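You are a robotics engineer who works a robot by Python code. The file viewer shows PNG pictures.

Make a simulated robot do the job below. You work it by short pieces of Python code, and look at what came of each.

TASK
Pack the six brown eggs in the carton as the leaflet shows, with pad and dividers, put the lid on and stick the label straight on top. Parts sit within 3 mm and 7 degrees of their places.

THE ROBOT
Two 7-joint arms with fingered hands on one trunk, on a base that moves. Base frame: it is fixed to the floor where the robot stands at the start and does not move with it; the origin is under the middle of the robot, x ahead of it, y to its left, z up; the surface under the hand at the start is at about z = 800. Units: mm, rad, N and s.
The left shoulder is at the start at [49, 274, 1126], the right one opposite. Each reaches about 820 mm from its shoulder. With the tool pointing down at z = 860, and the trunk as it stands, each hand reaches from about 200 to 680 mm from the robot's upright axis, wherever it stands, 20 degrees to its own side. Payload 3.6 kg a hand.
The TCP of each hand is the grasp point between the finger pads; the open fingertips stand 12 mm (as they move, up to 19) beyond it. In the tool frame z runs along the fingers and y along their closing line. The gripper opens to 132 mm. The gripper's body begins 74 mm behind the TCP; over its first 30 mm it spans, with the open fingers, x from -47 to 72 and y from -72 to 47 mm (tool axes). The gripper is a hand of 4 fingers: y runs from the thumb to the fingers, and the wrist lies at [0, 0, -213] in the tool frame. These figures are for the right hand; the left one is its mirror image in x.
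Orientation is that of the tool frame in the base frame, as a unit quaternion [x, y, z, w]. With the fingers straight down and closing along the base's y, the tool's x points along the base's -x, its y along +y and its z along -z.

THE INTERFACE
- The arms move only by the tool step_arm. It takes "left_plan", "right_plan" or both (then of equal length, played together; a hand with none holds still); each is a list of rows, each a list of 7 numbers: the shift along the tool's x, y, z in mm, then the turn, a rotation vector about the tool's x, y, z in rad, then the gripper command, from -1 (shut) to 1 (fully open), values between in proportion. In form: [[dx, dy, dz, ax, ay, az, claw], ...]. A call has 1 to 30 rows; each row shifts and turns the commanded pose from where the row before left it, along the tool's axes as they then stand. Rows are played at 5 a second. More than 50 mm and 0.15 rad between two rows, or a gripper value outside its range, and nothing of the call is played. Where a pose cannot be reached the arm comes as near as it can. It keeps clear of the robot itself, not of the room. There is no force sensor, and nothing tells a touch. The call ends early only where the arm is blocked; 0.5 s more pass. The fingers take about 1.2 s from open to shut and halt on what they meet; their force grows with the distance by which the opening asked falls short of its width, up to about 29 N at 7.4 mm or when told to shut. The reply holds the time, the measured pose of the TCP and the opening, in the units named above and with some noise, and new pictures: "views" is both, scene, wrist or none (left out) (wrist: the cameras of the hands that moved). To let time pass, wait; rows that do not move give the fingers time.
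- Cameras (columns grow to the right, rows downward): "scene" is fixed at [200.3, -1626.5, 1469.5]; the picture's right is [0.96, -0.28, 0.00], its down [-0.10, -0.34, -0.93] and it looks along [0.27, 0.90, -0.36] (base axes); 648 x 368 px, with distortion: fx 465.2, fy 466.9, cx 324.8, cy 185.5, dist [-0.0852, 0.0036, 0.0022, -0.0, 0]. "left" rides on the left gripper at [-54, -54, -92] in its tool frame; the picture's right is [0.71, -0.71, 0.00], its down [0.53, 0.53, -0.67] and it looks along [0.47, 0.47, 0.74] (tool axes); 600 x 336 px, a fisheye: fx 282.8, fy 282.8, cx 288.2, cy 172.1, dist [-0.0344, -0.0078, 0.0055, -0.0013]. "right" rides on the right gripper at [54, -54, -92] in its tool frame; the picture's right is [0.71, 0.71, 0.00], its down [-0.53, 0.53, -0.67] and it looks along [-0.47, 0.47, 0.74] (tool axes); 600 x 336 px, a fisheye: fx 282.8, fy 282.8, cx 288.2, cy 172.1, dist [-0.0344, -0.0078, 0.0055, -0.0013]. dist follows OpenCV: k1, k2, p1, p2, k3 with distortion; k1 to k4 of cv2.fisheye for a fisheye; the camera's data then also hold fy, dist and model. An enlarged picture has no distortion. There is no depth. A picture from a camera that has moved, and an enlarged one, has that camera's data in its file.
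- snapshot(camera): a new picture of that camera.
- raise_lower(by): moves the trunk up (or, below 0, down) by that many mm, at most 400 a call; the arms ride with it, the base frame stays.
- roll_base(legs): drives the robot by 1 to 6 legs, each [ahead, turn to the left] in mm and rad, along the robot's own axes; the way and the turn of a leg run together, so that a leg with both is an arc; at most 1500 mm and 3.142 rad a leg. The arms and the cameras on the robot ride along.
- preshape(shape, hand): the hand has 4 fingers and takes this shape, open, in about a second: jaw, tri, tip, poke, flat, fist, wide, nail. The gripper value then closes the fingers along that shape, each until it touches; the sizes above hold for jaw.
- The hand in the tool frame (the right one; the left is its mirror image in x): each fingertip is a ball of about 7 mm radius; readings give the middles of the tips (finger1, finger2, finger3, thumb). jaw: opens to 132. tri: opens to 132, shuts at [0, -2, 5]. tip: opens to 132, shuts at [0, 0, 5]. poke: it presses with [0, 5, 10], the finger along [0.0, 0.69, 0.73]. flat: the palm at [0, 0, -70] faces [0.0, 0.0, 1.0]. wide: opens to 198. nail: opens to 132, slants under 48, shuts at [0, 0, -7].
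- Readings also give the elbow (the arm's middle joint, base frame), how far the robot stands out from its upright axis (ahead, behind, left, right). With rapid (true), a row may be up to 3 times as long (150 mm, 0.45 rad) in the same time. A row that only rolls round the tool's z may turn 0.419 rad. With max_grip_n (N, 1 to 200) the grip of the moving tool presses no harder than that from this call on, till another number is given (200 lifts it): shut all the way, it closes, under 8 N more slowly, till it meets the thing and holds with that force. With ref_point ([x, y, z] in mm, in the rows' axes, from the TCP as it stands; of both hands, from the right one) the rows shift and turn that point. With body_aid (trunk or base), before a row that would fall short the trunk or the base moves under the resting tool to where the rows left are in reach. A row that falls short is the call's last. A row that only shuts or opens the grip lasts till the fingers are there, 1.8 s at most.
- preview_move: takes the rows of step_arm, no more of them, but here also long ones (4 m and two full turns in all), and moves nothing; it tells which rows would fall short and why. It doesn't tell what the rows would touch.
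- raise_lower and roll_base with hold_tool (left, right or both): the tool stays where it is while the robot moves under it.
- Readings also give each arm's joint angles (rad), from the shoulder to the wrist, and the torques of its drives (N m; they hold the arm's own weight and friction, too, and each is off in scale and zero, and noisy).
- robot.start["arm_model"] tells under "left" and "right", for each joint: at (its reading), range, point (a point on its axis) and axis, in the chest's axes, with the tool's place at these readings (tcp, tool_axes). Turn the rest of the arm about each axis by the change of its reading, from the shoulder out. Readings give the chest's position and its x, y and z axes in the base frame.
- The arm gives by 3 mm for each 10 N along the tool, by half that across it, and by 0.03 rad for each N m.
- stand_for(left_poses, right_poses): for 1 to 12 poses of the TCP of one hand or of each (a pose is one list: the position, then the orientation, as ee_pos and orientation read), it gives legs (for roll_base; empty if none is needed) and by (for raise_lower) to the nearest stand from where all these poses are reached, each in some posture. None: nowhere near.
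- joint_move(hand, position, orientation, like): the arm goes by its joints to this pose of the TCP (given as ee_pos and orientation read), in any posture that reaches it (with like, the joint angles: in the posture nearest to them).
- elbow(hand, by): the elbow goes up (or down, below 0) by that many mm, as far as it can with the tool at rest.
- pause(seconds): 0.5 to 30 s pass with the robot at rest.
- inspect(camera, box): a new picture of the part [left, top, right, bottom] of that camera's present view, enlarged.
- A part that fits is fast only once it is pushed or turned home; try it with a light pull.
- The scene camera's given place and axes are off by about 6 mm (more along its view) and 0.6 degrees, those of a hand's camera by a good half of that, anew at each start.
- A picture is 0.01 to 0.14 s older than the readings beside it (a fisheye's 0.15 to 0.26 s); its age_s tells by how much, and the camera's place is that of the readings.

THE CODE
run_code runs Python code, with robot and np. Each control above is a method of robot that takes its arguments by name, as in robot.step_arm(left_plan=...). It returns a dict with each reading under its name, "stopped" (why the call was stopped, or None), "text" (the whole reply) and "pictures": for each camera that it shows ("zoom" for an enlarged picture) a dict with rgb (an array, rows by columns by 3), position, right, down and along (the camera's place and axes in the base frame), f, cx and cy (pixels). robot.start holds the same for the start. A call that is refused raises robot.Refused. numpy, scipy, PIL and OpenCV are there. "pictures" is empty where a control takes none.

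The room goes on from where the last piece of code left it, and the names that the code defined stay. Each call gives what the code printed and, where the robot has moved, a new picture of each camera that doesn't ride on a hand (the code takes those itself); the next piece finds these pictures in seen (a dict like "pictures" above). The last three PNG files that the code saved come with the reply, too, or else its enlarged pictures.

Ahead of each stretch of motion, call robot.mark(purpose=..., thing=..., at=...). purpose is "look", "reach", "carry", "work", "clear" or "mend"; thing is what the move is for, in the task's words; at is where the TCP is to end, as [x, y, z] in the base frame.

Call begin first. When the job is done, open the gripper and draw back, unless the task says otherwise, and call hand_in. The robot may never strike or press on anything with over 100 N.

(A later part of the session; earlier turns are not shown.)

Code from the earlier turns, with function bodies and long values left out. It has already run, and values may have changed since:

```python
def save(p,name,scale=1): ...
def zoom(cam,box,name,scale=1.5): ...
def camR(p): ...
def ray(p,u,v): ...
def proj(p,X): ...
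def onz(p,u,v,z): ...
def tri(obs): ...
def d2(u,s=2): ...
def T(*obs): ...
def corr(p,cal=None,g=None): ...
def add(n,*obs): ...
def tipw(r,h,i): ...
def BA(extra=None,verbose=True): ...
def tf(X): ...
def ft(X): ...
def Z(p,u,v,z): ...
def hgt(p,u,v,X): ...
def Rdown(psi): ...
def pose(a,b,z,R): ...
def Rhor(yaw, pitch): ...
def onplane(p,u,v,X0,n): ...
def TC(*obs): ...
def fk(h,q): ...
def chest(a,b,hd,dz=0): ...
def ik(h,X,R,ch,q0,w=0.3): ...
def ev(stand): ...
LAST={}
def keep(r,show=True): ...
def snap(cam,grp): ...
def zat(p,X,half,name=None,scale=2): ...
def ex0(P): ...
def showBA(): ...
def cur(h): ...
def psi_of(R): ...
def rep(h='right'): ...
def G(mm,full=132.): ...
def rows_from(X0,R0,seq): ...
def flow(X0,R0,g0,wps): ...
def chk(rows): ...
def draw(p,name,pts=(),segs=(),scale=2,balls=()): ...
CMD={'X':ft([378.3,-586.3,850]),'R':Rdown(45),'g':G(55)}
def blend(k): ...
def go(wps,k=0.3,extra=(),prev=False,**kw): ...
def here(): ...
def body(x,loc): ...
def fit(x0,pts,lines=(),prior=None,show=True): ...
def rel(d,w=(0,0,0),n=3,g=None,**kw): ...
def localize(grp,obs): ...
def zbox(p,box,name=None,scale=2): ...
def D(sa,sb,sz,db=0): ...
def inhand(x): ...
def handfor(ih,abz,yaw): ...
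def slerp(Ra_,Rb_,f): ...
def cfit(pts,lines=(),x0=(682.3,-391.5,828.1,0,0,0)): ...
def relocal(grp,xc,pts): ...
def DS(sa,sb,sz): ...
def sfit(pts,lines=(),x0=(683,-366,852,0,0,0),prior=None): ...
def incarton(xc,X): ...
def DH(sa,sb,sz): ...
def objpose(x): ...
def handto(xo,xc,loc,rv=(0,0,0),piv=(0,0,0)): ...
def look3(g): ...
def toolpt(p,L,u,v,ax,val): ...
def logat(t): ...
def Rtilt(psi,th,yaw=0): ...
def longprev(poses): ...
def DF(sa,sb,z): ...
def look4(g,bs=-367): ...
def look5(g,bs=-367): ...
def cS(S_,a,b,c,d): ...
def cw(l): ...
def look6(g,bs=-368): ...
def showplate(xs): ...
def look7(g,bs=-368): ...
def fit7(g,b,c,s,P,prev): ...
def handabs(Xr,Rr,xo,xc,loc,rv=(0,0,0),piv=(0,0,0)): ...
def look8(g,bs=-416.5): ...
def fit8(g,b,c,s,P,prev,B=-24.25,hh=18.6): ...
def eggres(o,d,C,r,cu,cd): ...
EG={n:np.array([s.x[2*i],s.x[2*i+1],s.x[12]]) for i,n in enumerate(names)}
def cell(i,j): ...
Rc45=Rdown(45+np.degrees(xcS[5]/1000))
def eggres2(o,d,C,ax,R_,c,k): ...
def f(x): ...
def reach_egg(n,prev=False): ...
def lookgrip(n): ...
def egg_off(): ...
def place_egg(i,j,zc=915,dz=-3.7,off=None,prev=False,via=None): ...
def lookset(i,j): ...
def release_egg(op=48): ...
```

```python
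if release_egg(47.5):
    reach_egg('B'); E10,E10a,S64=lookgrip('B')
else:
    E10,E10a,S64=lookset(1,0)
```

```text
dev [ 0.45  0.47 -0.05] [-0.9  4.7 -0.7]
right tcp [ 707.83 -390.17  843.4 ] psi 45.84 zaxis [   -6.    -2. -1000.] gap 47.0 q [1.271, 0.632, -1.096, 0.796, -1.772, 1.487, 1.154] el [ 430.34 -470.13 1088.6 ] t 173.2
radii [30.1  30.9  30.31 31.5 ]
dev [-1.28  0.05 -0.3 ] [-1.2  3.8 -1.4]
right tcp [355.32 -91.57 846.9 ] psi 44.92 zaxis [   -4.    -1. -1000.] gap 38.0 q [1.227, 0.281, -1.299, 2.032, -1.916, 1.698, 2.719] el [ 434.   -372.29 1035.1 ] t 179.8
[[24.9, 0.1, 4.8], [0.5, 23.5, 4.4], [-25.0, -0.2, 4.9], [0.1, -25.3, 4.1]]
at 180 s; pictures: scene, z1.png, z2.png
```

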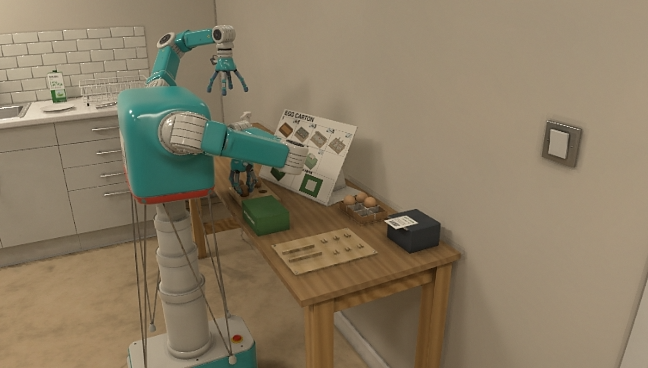

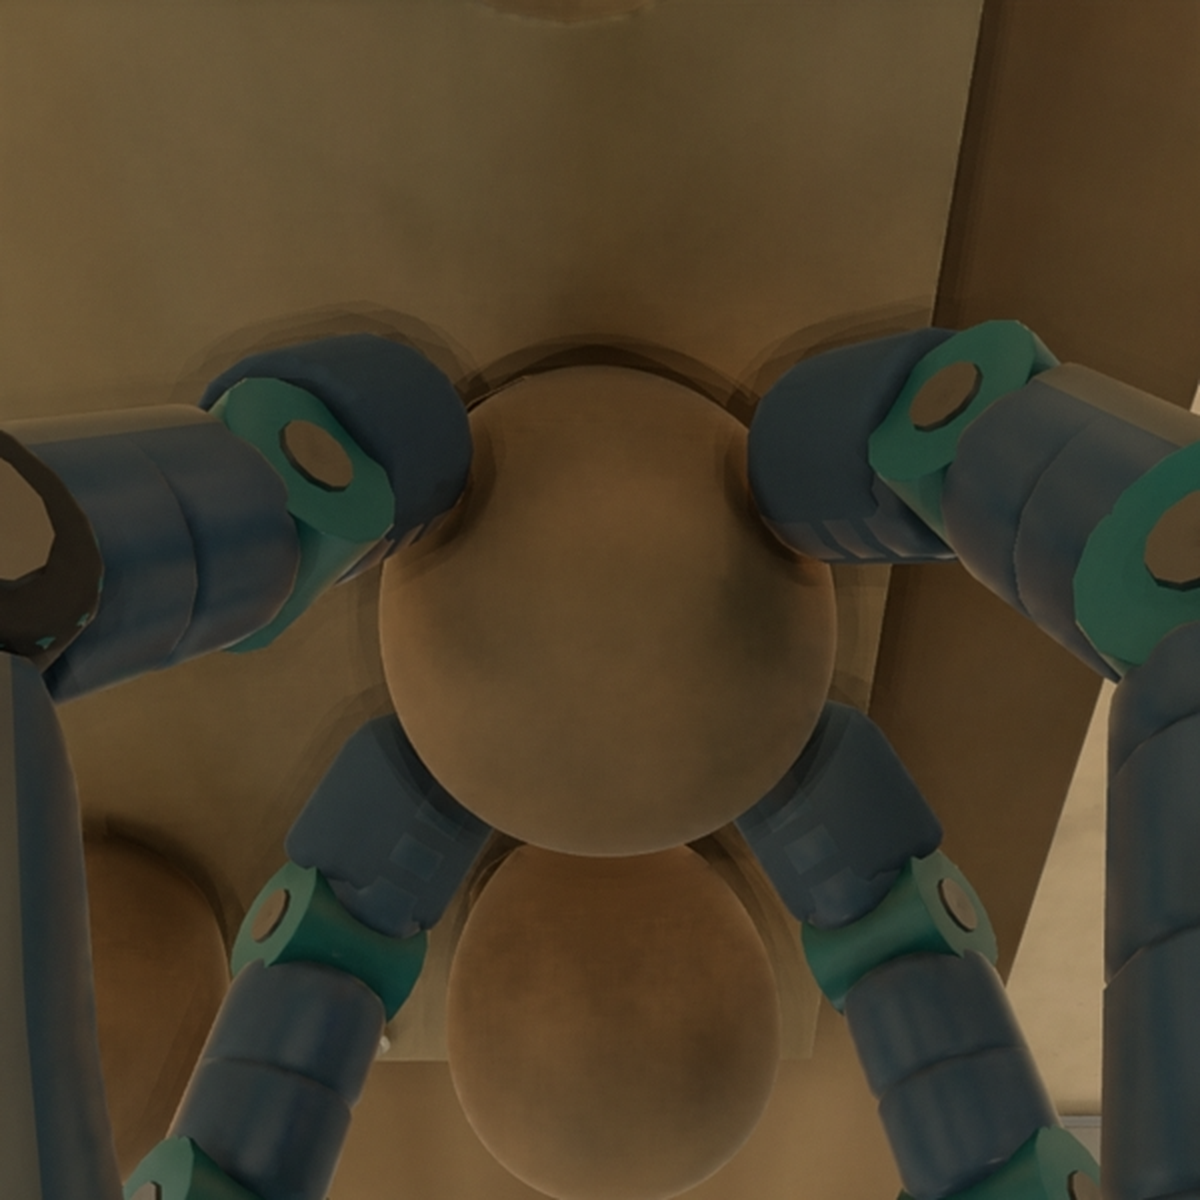

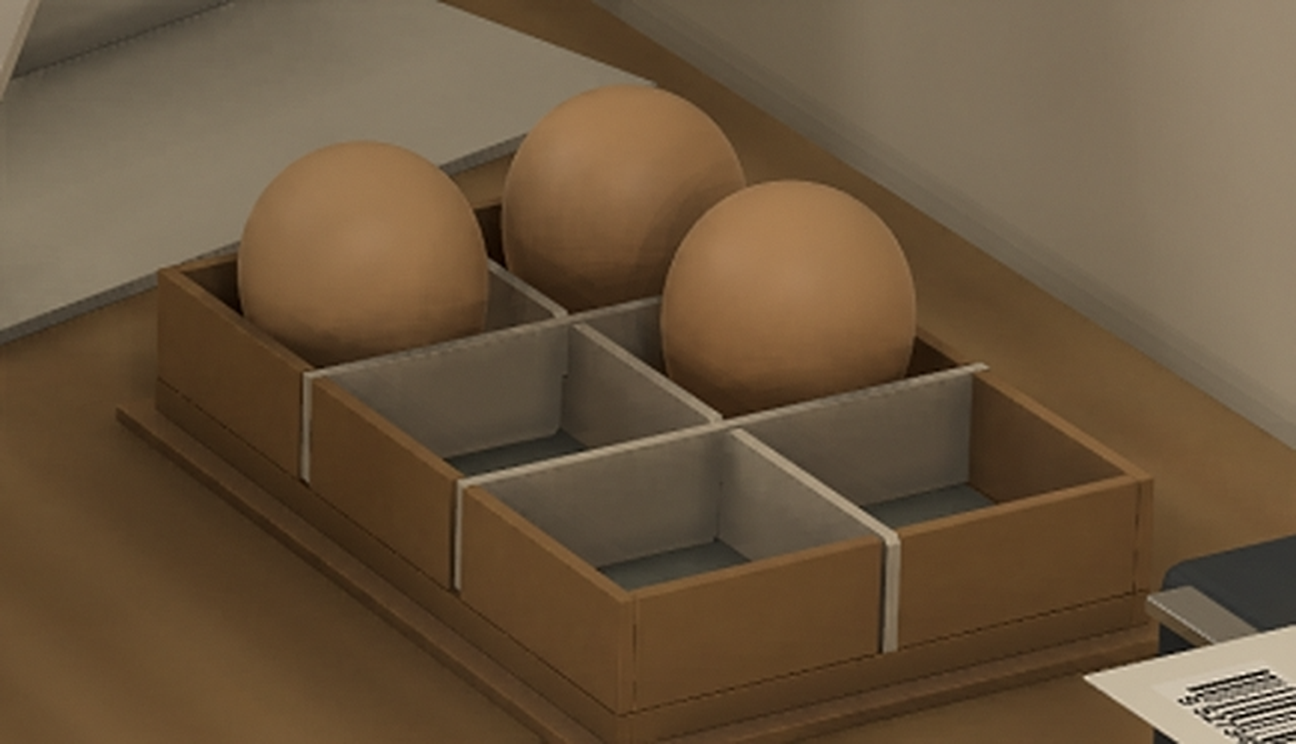

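```python
place_egg(-1,0,off=egg_off()*0.7+[0,0.4,0])
E11,E11a,S65=lookset(-1,0)
```

```text
egg off [ 0.47 -0.02  0.  ]
dev [0.02 1.04 1.99] [-1.3 -2.5 -0. ]
right tcp [ 658.81 -391.22  845.4 ] psi 45.90 zaxis [    3.    -1. -1000.] gap 38.2 q [1.185, 0.819, -1.112, 1.206, -1.751, 1.485, 1.365] el [ 403.61 -528.18 1088.2 ] t 185.7
[[23.2, -0.2, 4.4], [0.5, 23.5, 4.4], [-25.0, -0.2, 4.9], [0.1, -25.3, 4.1]]
at 186 s; pictures: scene, z1.png, z2.png
```

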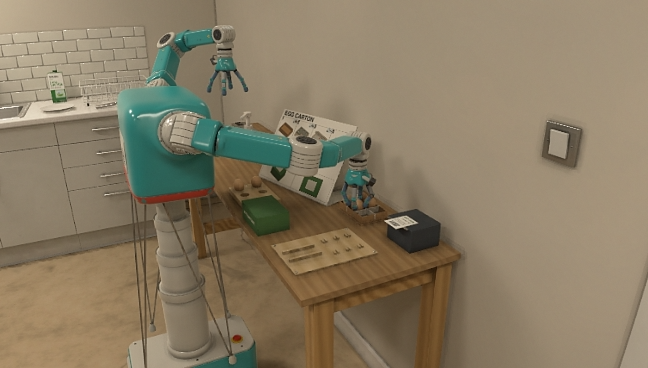

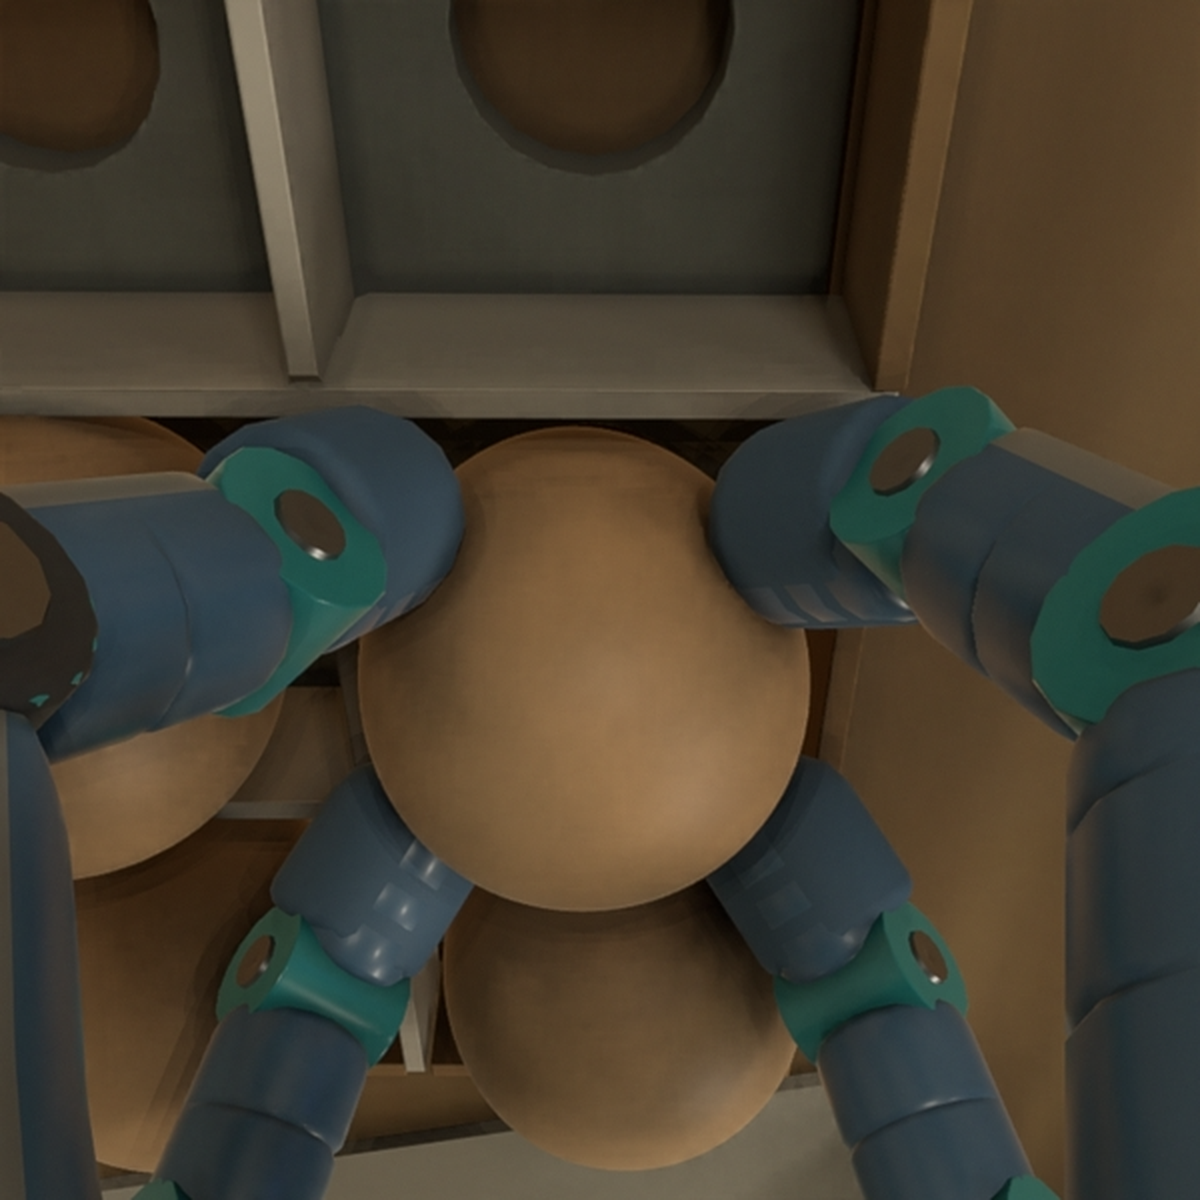

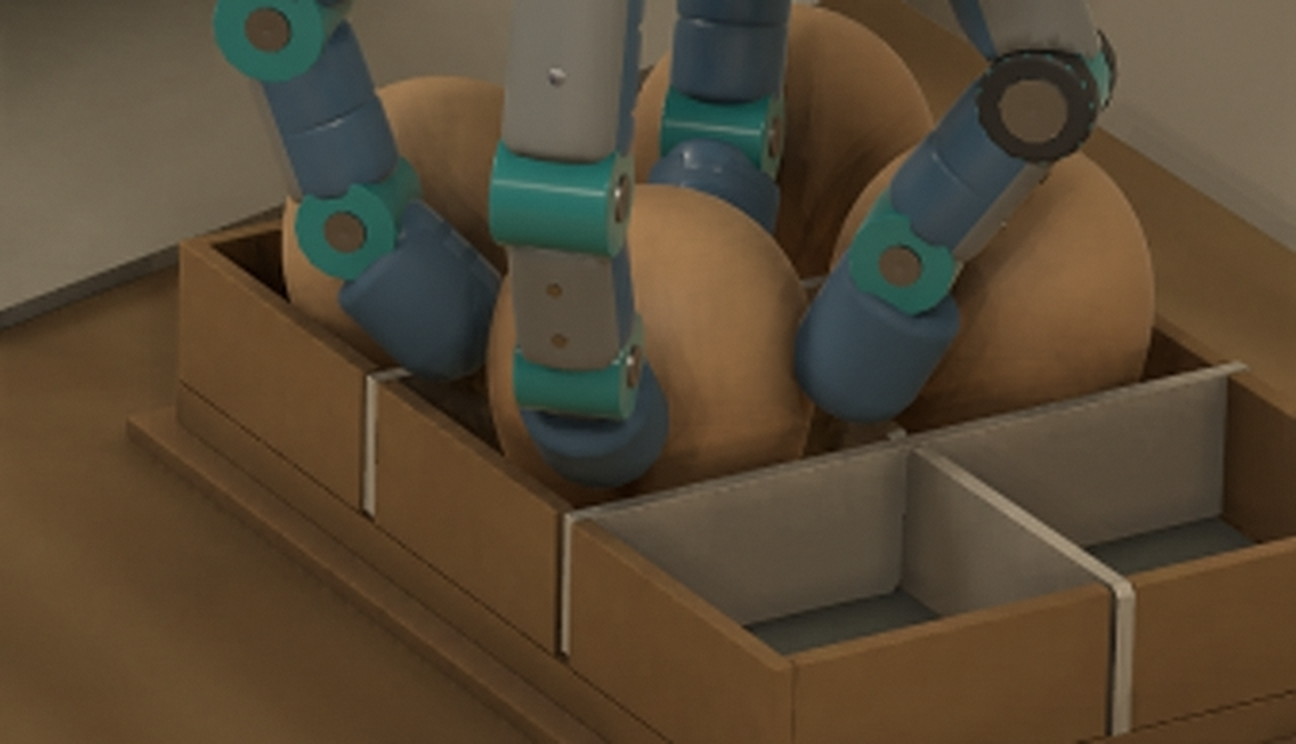

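```python
import io, contextlib
def okprev(fn,*a,**k):
    b=io.StringIO()
    with contextlib.redirect_stdout(b): fn(*a,prev=True,**k)
    t=b.getvalue(); ok='every row is in reach' in t
    if not ok: print(t)
    return ok
if release_egg(47.5) and okprev(reach_egg,'D'):
    reach_egg('D'); E12,E12a,S66=lookgrip('D')
else:
    E12,E12a,S66=lookset(-1,0)
```

```text
dev [ 0.89 -0.64 -0.91] [-0.9 -1.8 -0. ]
right tcp [ 659.69 -392.59  843.1 ] psi 45.90 zaxis [    3.    -1. -1000.] gap 47.4 q [1.185, 0.819, -1.112, 1.206, -1.751, 1.484, 1.365] el [ 403.61 -528.18 1088.2 ] t 186.8
radii [29.8 30.4 30.3 28.9]
dev [ 0.69 -0.05 -1.1 ] [-0.6  1.9  5.8]
right tcp [427.32 -26.64 846.1 ] psi 45.33 zaxis [   -2.    -1. -1000.] gap 36.6 q [1.347, 0.14, -1.293, 1.607, -1.859, 1.592, 2.473] el [ 436.32 -319.7  1064.1 ] t 193.2
[[25.3, 0.7, 4.8], [0.3, 24.8, 4.4], [-24.7, -0.4, 5.1], [0.2, -24.5, 5.2]]
at 193 s; pictures: scene, z1.png, z2.png
```

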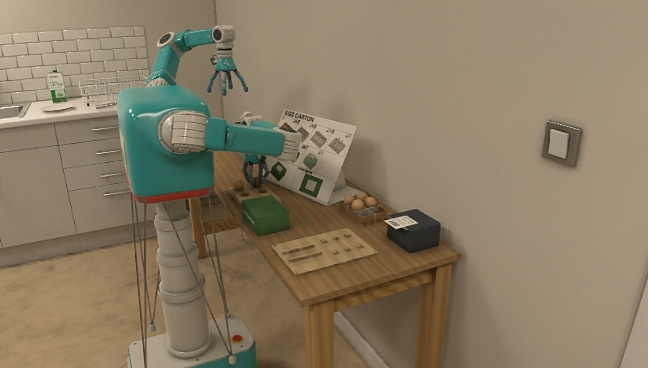

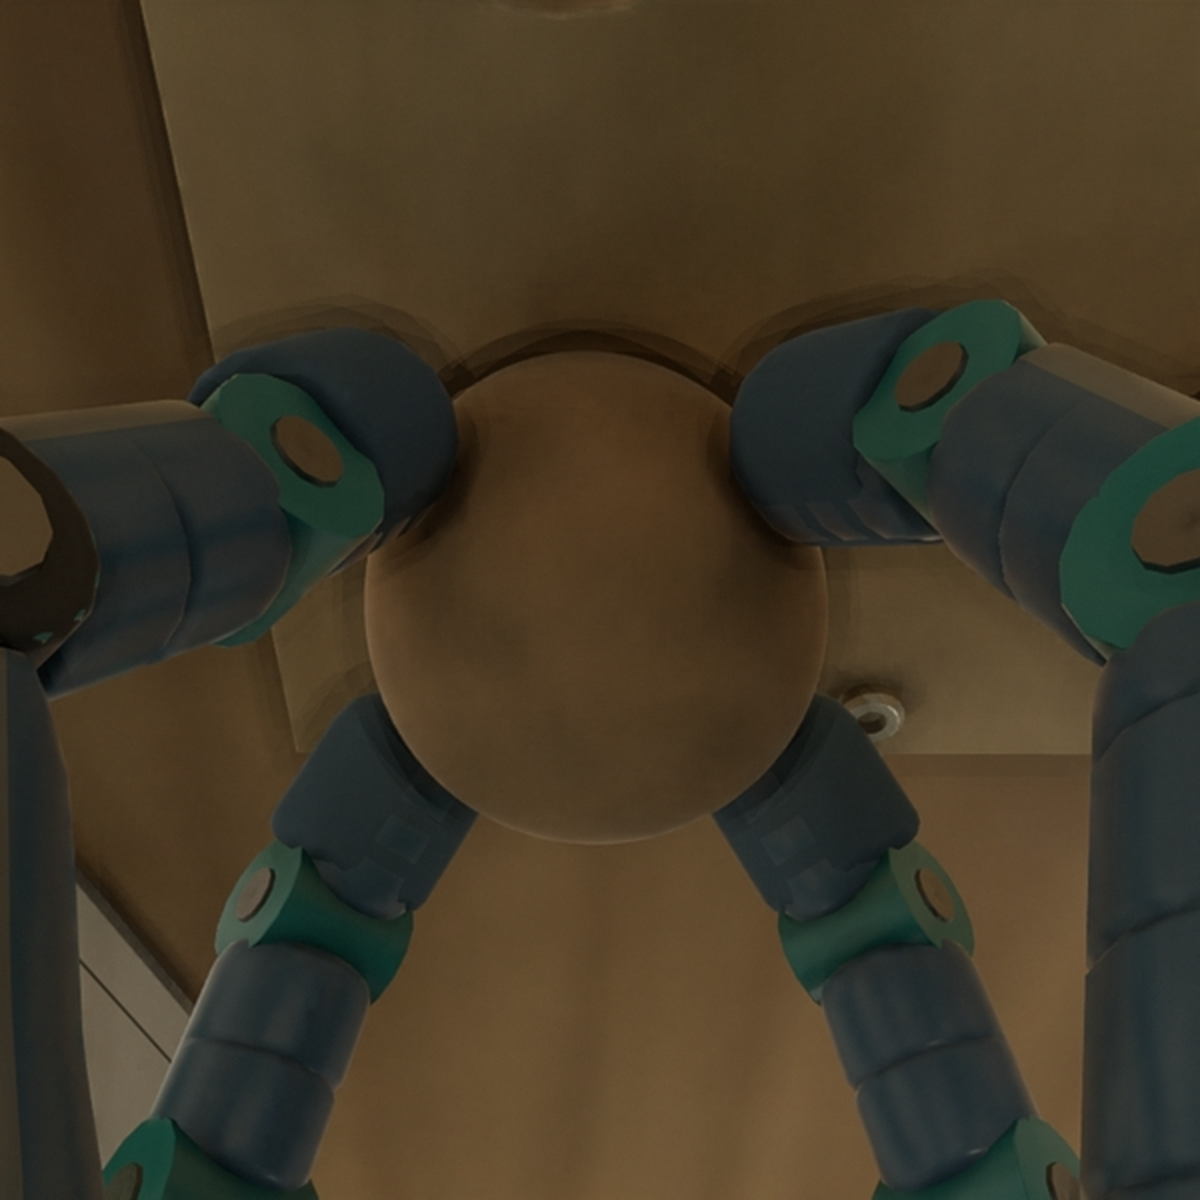

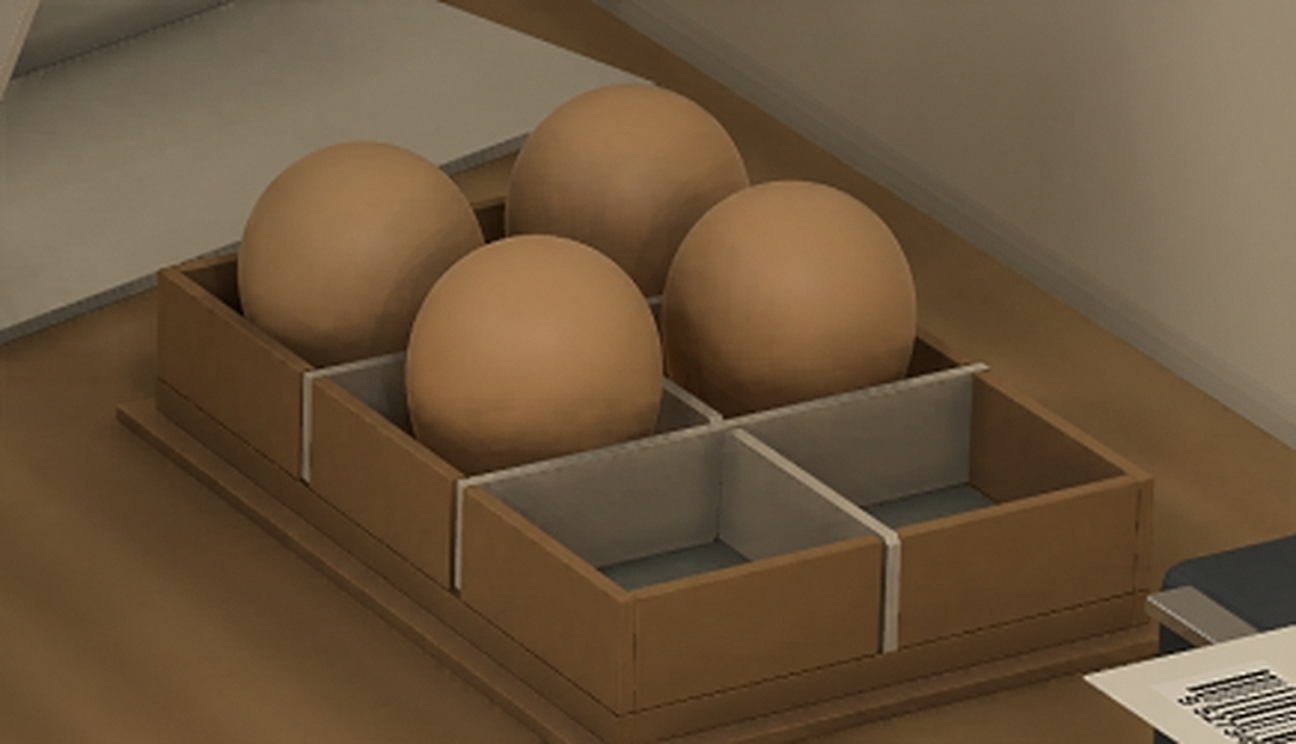

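```python
o=egg_off()*0.7+[0,0.6,0]
if okprev(place_egg,1,-1,off=o):
    place_egg(1,-1,off=o)
    E13,E13a,S67=lookset(1,-1)
```

```text
egg off [-0.22  0.53  0.  ]
Traceback (most recent call last):
  File "code133", line 3, in <module>
    place_egg(1,-1,off=o)
    ~~~~~~~~~^^^^^^^^^^^^
  File "code126", line 12, in place_egg
    r=go(wps,k=0.3,extra=[-1]); print(LAST['right_fingertips']); return r
  File "code21", line 13, in go
    r=keep(robot.step_arm(right_plan=rows,views='none',**kw))
           ~~~~~~~~~~~~~~^^^^^^^^^^^^^^^^^^^^^^^^^^^^^^^^^^^
Refused: the rows must be a list of 1 to 30 entries
at 193 s; pictures: scene
```

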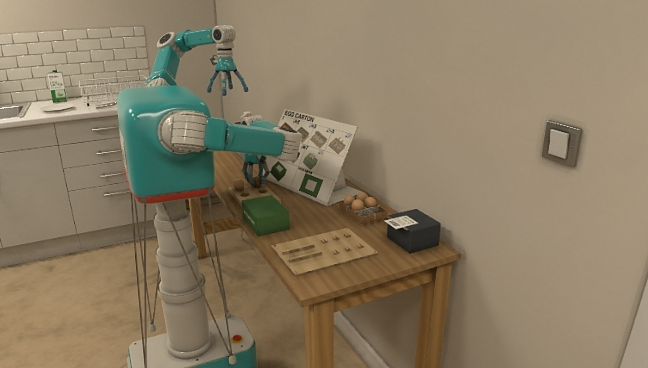

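```python
def place_egg(i,j,zc=915,dz=-3.7,off=None,prev=False,via=(562,-335)):
    H=here(); C=cell(i,j); off=egg_off() if off is None else np.array(off); print('egg off',off)
    Xe=np.array([C[0]+0.3-off[0],C[1]+0.1-off[1],H[2]+dz])
    v1=np.array([via[0],via[1],zc+2]); d=v1[:2]-H[:2]; Ld=np.linalg.norm(d)
    v0=np.r_[H[:2]+d/Ld*30,zc-12]; d2_=Xe[:2]-v1[:2]; L2=np.linalg.norm(d2_); v2=np.r_[Xe[:2]-d2_/L2*18,zc-8]
    wps=[(H+[0,0,26],CMD['R'],-1,3),(v0,CMD['R'],-1,3),(v1,Rc45,-1,max(4,int(round((Ld-30)/37)))),(v2,Rc45,-1,max(3,int(round((L2-18)/30)))),(Xe+[0,0,40],Rc45,-1,3),(Xe+[0,0,5],Rc45,-1,4),(Xe,Rc45,-1,2)]
    if prev:
        seq=go(wps,prev=True,extra=[-1]); print(np.array([tf(s_[0]) for s_ in seq]).round(0)); return
    robot.mark(purpose='carry',thing='egg',at=list(map(float,ft(Xe))))
    r=go(wps,k=0.3,extra=[-1]); print(LAST['right_fingertips']); return r
if okprev(place_egg,1,-1,off=o):
    place_egg(1,-1,off=o)
    E13,E13a,S67=lookset(1,-1)
```

```text
egg off [-0.22  0.53  0.  ]
dev [0.13 0.13 0.13] [-1.3 -2.5 -1. ]
right tcp [ 708.86 -440.41  843.3 ] psi 45.84 zaxis [    3.    -1. -1000.] gap 36.8 q [1.257, 0.7, -1.119, 0.752, -1.724, 1.454, 1.044] el [ 426.8  -491.44 1095.6 ] t 199.3
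[[25.3, 0.7, 4.8], [0.3, 24.8, 4.4], [-24.1, 0.4, 4.8], [0.2, -24.5, 5.2]]
at 199 s; pictures: scene, z1.png, z2.png
```

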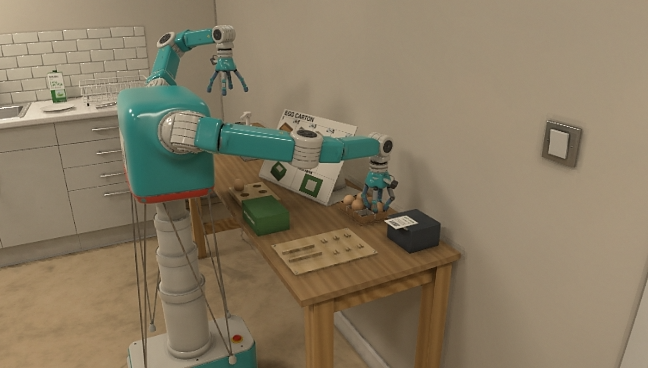

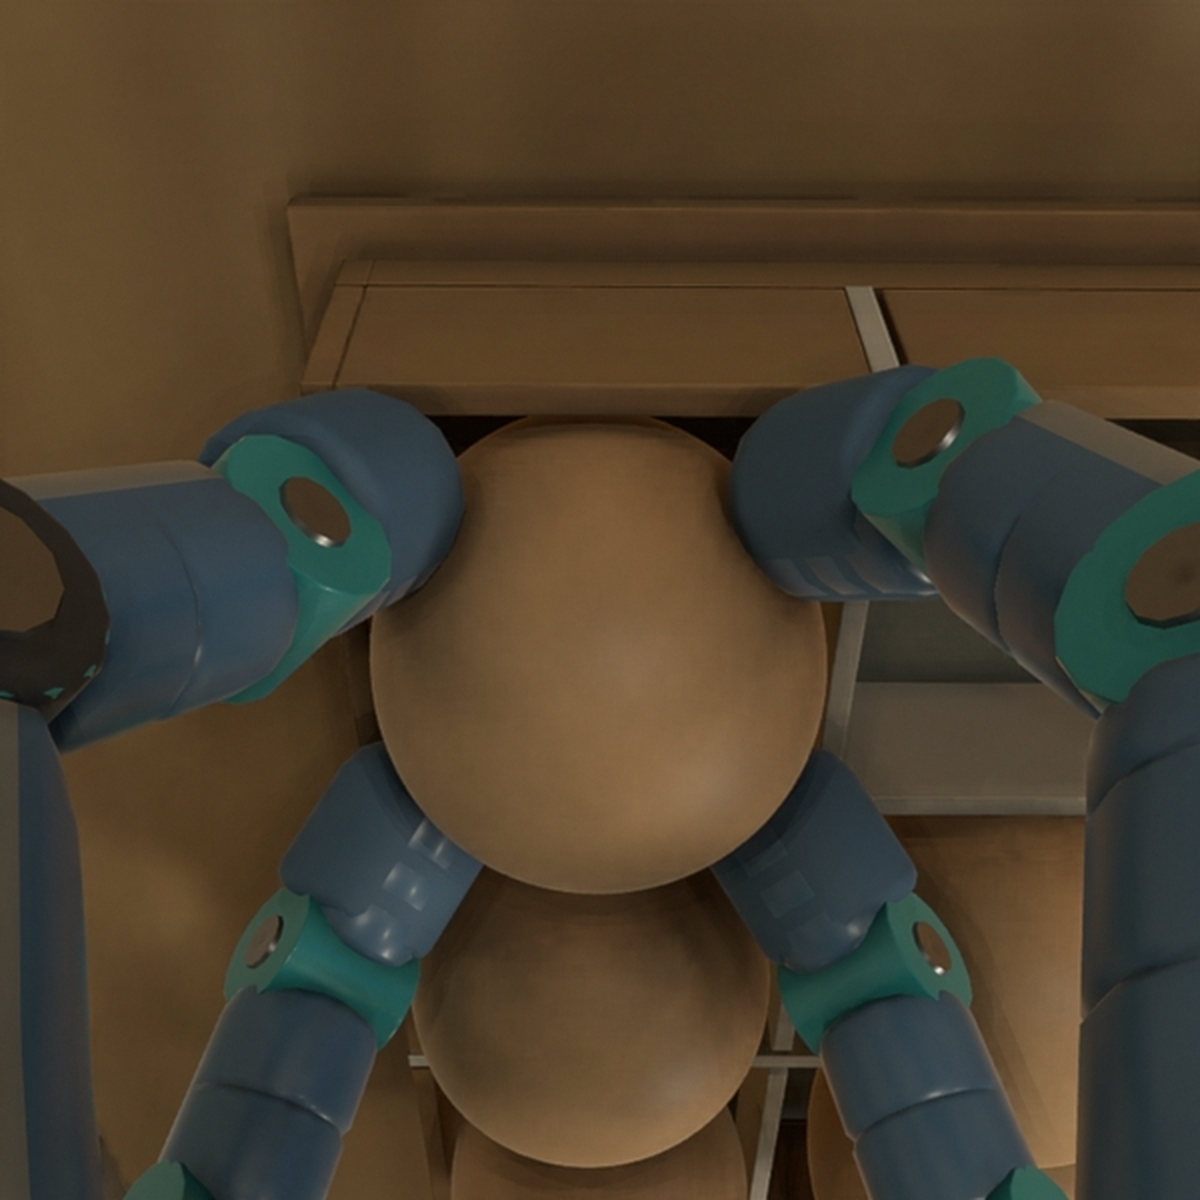

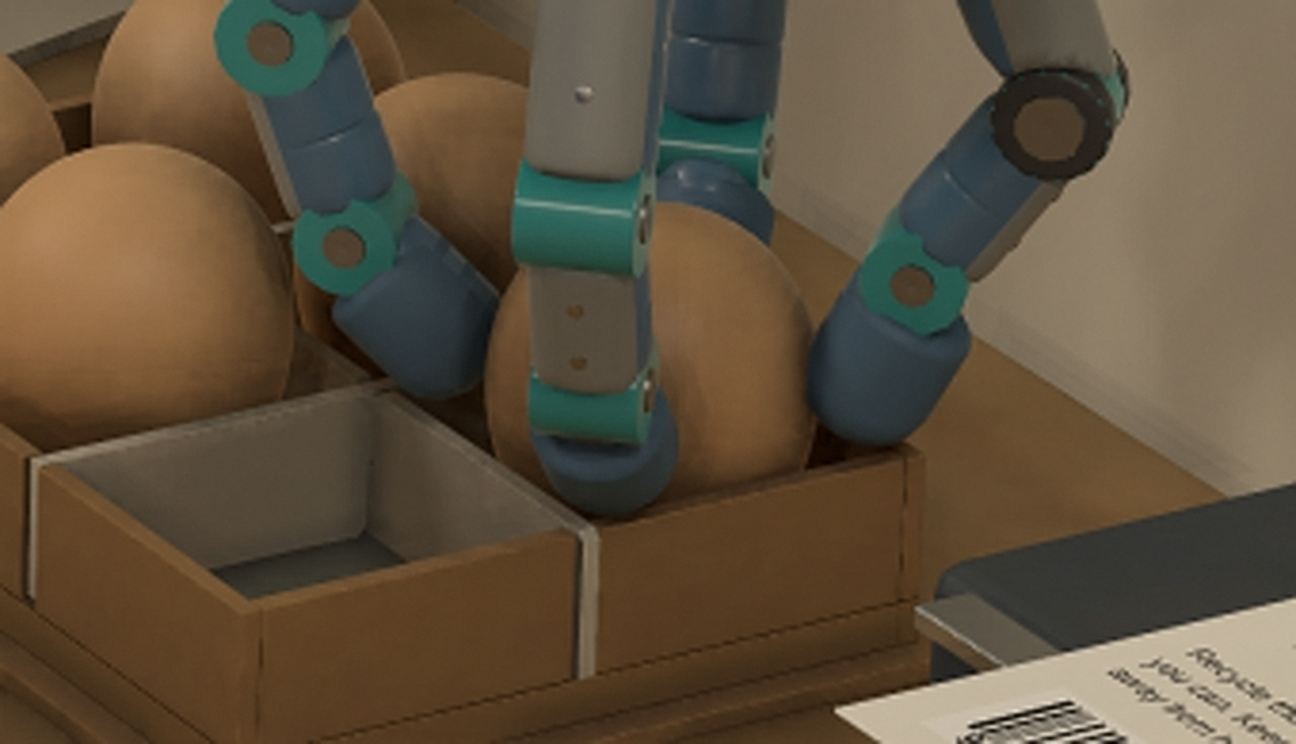

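```python
def reach_egg(n,prev=False):
    H=here(); Xg=np.array([EG[n][0]-0.3,EG[n][1]-0.3,847.2]); Rg=Rdown(45)
    v1=np.array([565,-325,905]); d=Xg[:2]-v1[:2]; Ld=np.linalg.norm(d)
    v2=np.r_[Xg[:2]-d/Ld*38,897]
    n1=max(3,int(round(np.linalg.norm(v1[:2]-H[:2])/30))); n2=max(4,int(round((Ld-38)/35)))
    wps=[(H+[0,0,35],CMD['R'],G(49),3),(v1,Rg,G(56),n1),(v2,Rg,G(56),n2),(Xg+[0,0,27],Rg,G(56),3),(Xg,Rg,G(56),4)]
    if prev: return go(wps,prev=True,extra=[-1,-1])
    robot.mark(purpose='reach',thing='egg',at=list(map(float,ft(Xg))))
    r=go(wps,k=0.3,extra=[-1,-1],max_grip_n=5); print(LAST['right_fingertips']); return r
if okprev(reach_egg,'A') and release_egg(47.5):
    reach_egg('A'); E14,E14a,S68=lookgrip('A')
else:
    E14,E14a,S68=lookset(1,-1)
```

```text
dev [-0.2  -0.97 -1.11] [-0.9 -1.8 -0.7]
right tcp [ 708.58 -441.47  842.1 ] psi 45.84 zaxis [    3.    -1. -1000.] gap 46.1 q [1.255, 0.7, -1.121, 0.752, -1.724, 1.454, 1.044] el [ 426.73 -490.71 1097.5 ] t 200.3
radii [30.2 29.7 29.7 30.2]
dev [-0.09 -1.37  0.  ] [ 2.5 -1.3 -3.1]
right tcp [356.65 -27.84 847.2 ] psi 44.82 zaxis [    1.     3. -1000.] gap 37.7 q [1.326, 0.099, -1.332, 1.805, -1.888, 1.632, 2.712] el [ 429.09 -306.55 1053.4 ] t 207.1
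[[22.7, 0.2, 5.2], [0.2, 25.5, 4.9], [-26.1, -0.2, 5.1], [-0.2, -23.8, 5.1]]
at 207 s; pictures: scene, z1.png, z2.png
```

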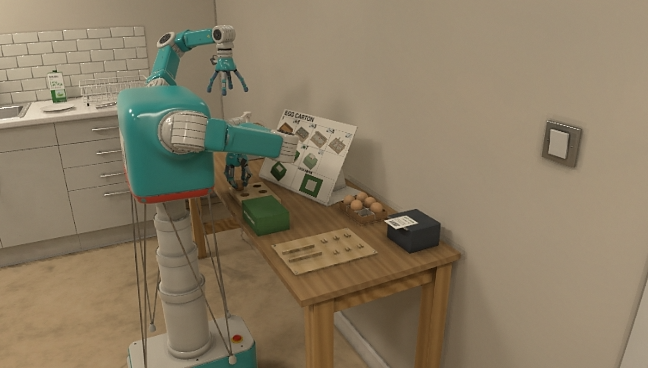

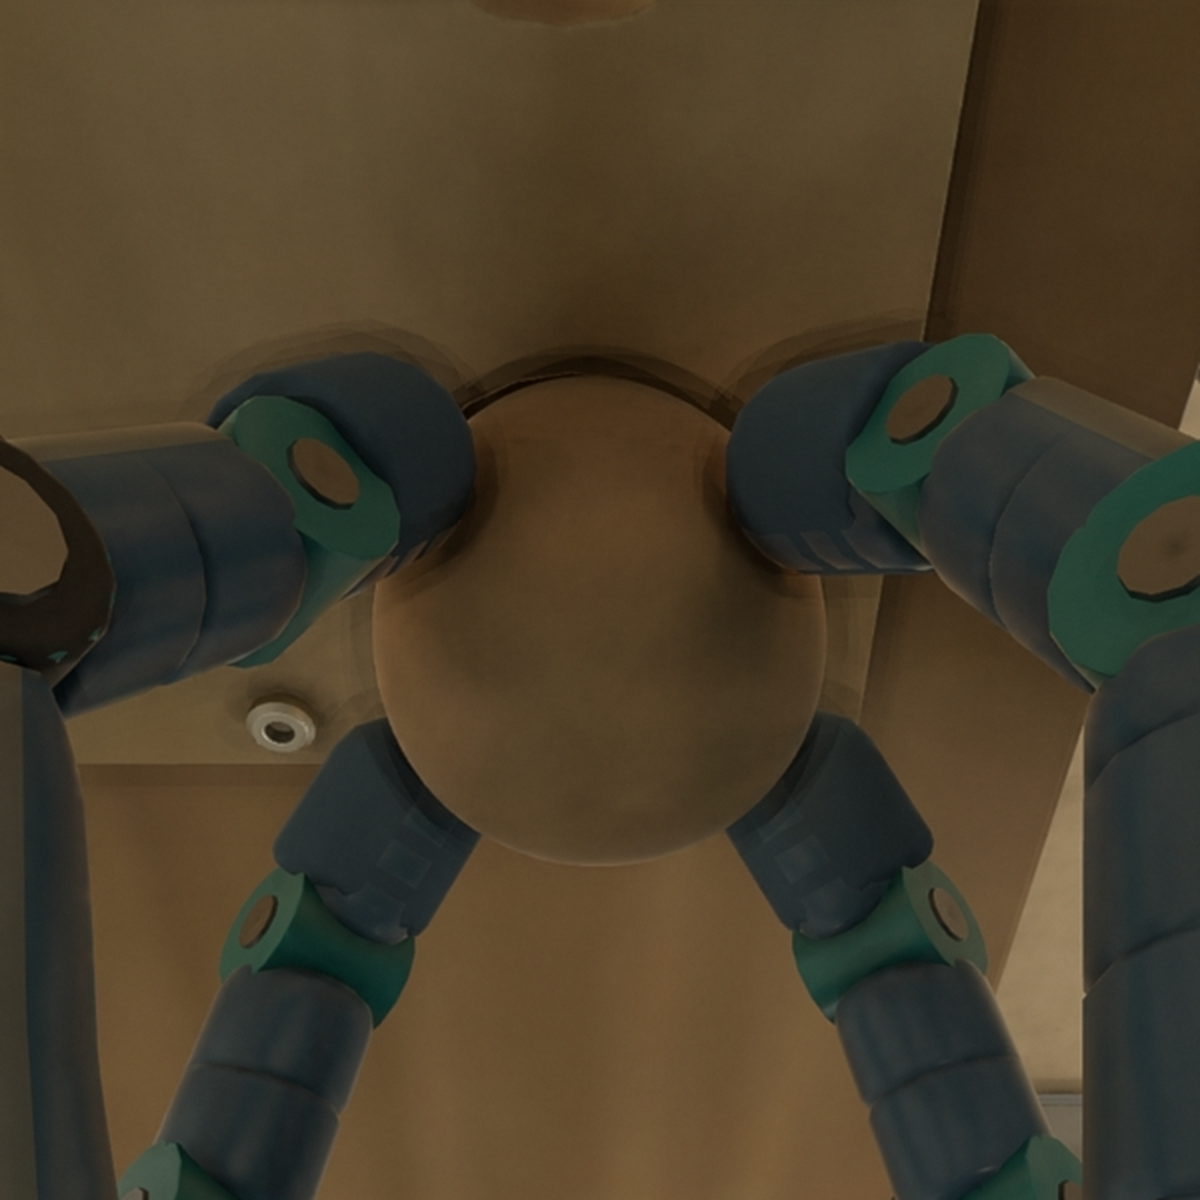

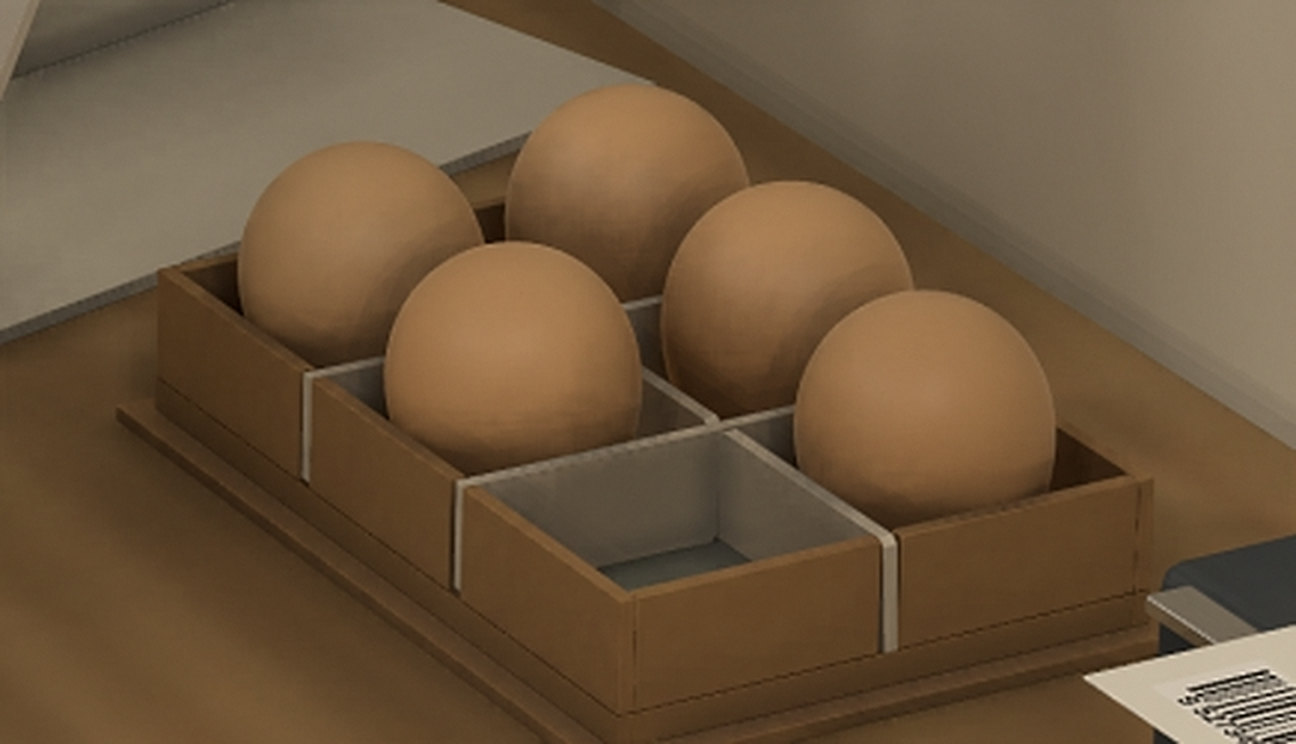

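```python
o=egg_off()*0.7+[0,0.3,0]
if okprev(place_egg,-1,-1,off=o,via=(555,-340)):
    place_egg(-1,-1,off=o,via=(555,-340))
    E15,E15a,S69=lookset(-1,-1)
```

```text
egg off [0.42 1.56 0.  ]
dev [1.42 1.19 1.2 ] [ 3.1 -3.2 -1. ]
right tcp [ 661.02 -441.15  844.7 ] psi 45.84 zaxis [    3.     3. -1000.] gap 36.8 q [1.148, 0.89, -1.087, 1.168, -1.733, 1.471, 1.25] el [ 393.21 -551.54 1094.4 ] t 213.4
[[22.7, 0.2, 5.2], [0.9, 23.6, 4.0], [-26.9, 0.8, 4.8], [-0.2, -23.8, 5.1]]
at 213 s; pictures: scene, z1.png, z2.png
```

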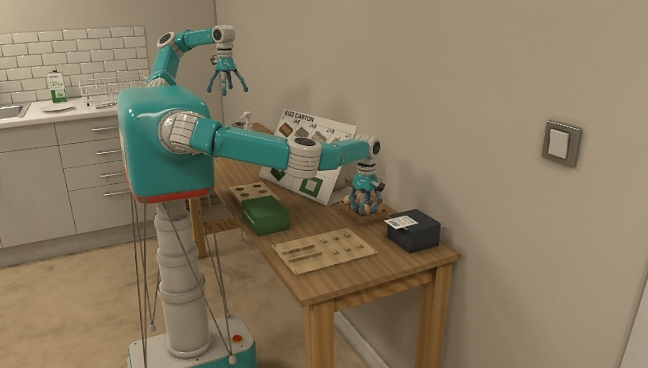

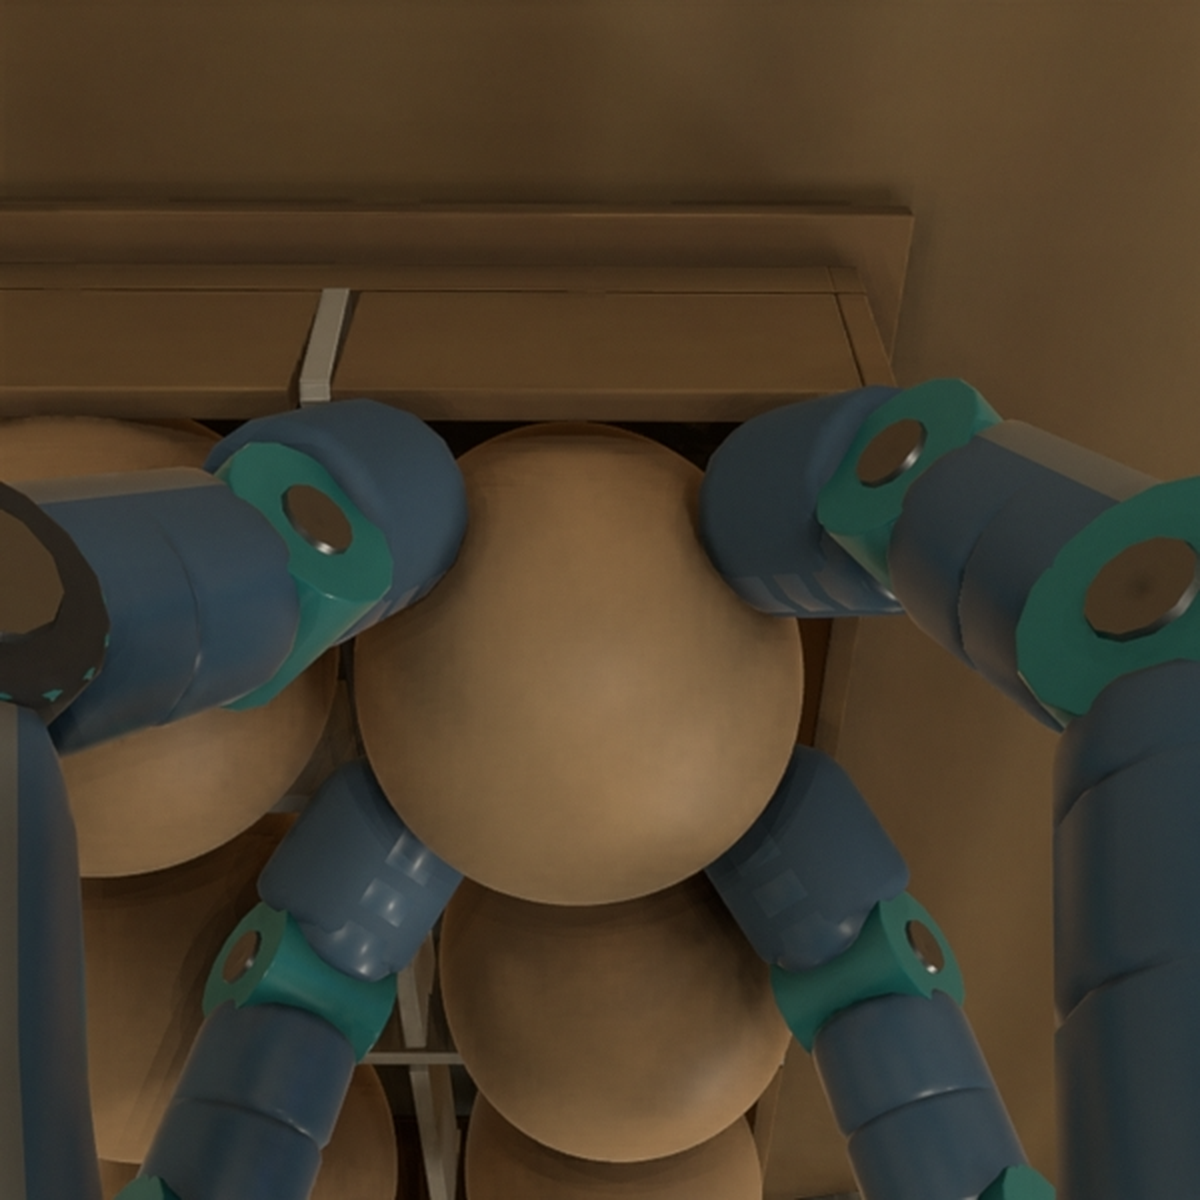

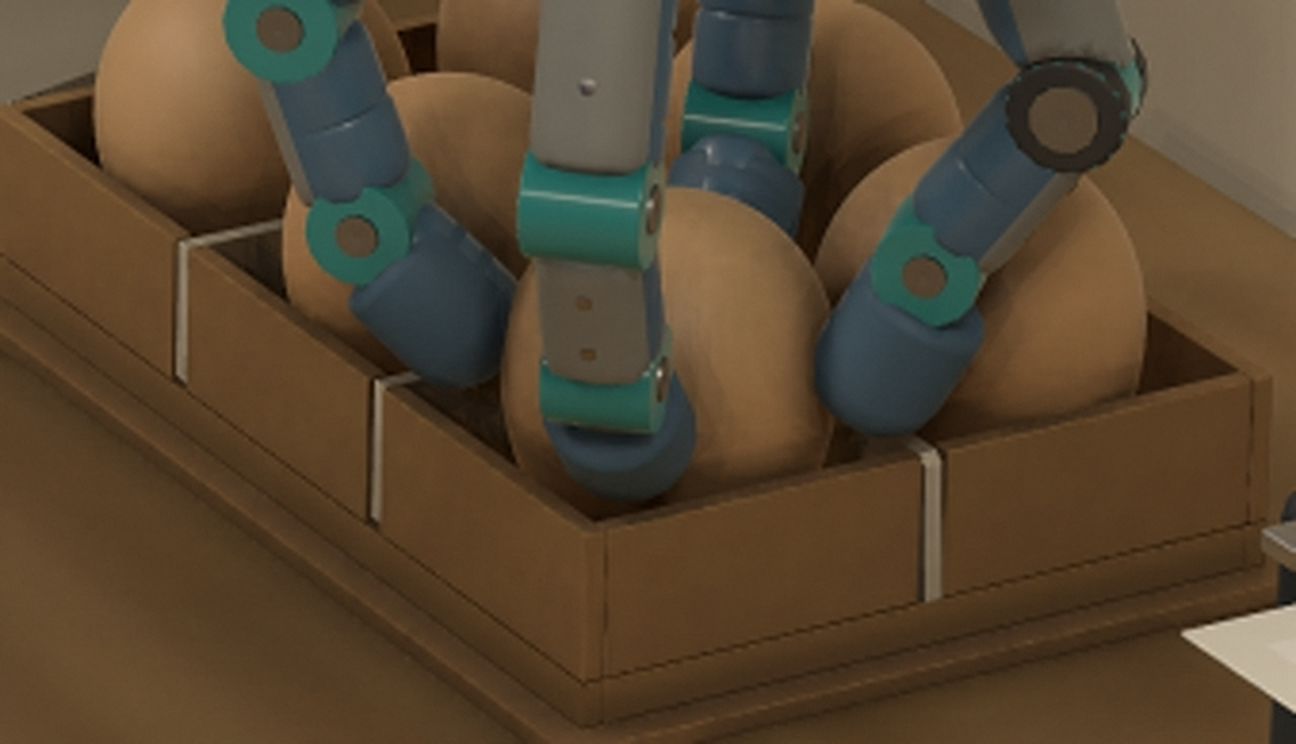

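```python
print(release_egg(48))
H=here(); Xu=np.array([655,-432,925.])
robot.mark(purpose='clear',thing='egg',at=list(map(float,ft(Xu))))
go([(H+[0,0,32],CMD['R'],G(49),3),(Xu,Rdown(45),1,4)],k=0.3)
r=keep(robot.preshape(shape='wide',hand='right')); CMD['g']=1.0; rep(); print(LAST['right_fingertips'])
E16=snap('right','e16'); E16a=zat(E16,ft([683,-392,835]),85,'z1.png')
S=snap('scene','s'); S70=zat(S,ft([683,-392,830]),18,'z2.png'); S71=zat(S,ft([660,-430,940]),40,'z3.png')
c=corr(E16); X,R=cur('right'); print('cam in tool',R.inv().apply(c['position']-X))
```

```text
dev [ 1.28  0.17 -1.06] [ 2.2 -2.2 -0.7]
right tcp [ 661.31 -441.81  842.8 ] psi 45.84 zaxis [    3.     3. -1000.] gap 47.2 q [1.148, 0.888, -1.087, 1.168, -1.733, 1.47, 1.25] el [ 390.4  -551.96 1090.2 ] t 214.5
radii [29.9  30.4  30.6  29.91]
True
dev [ 1.29 -0.81  0.  ] [-1.3 -2.5  5.8]
right tcp [ 656.29 -432.81  925.  ] psi 45.33 zaxis [    3.    -1. -1000.] gap 116.0 q [1.255, 0.956, -1.047, 1.265, -1.67, 1.614, 1.321] el [ 392.08 -555.71 1130.  ] t 216.4
right tcp [ 656.32 -432.61  924.8 ] psi 45.43 zaxis [    3.    -1. -1000.] gap 195.7 q [1.255, 0.955, -1.047, 1.265, -1.67, 1.613, 1.321] el [ 392.08 -555.71 1130.  ] t 217.3
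[[102.0, 0.5, -16.3], [-0.3, 102.1, -14.9], [-101.5, -0.1, -15.6], [-0.1, -104.0, -17.3]]
cam in tool [ 55.38 -53.46 -87.15]
at 217 s; pictures: scene, z1.png, z2.png, z3.png
```

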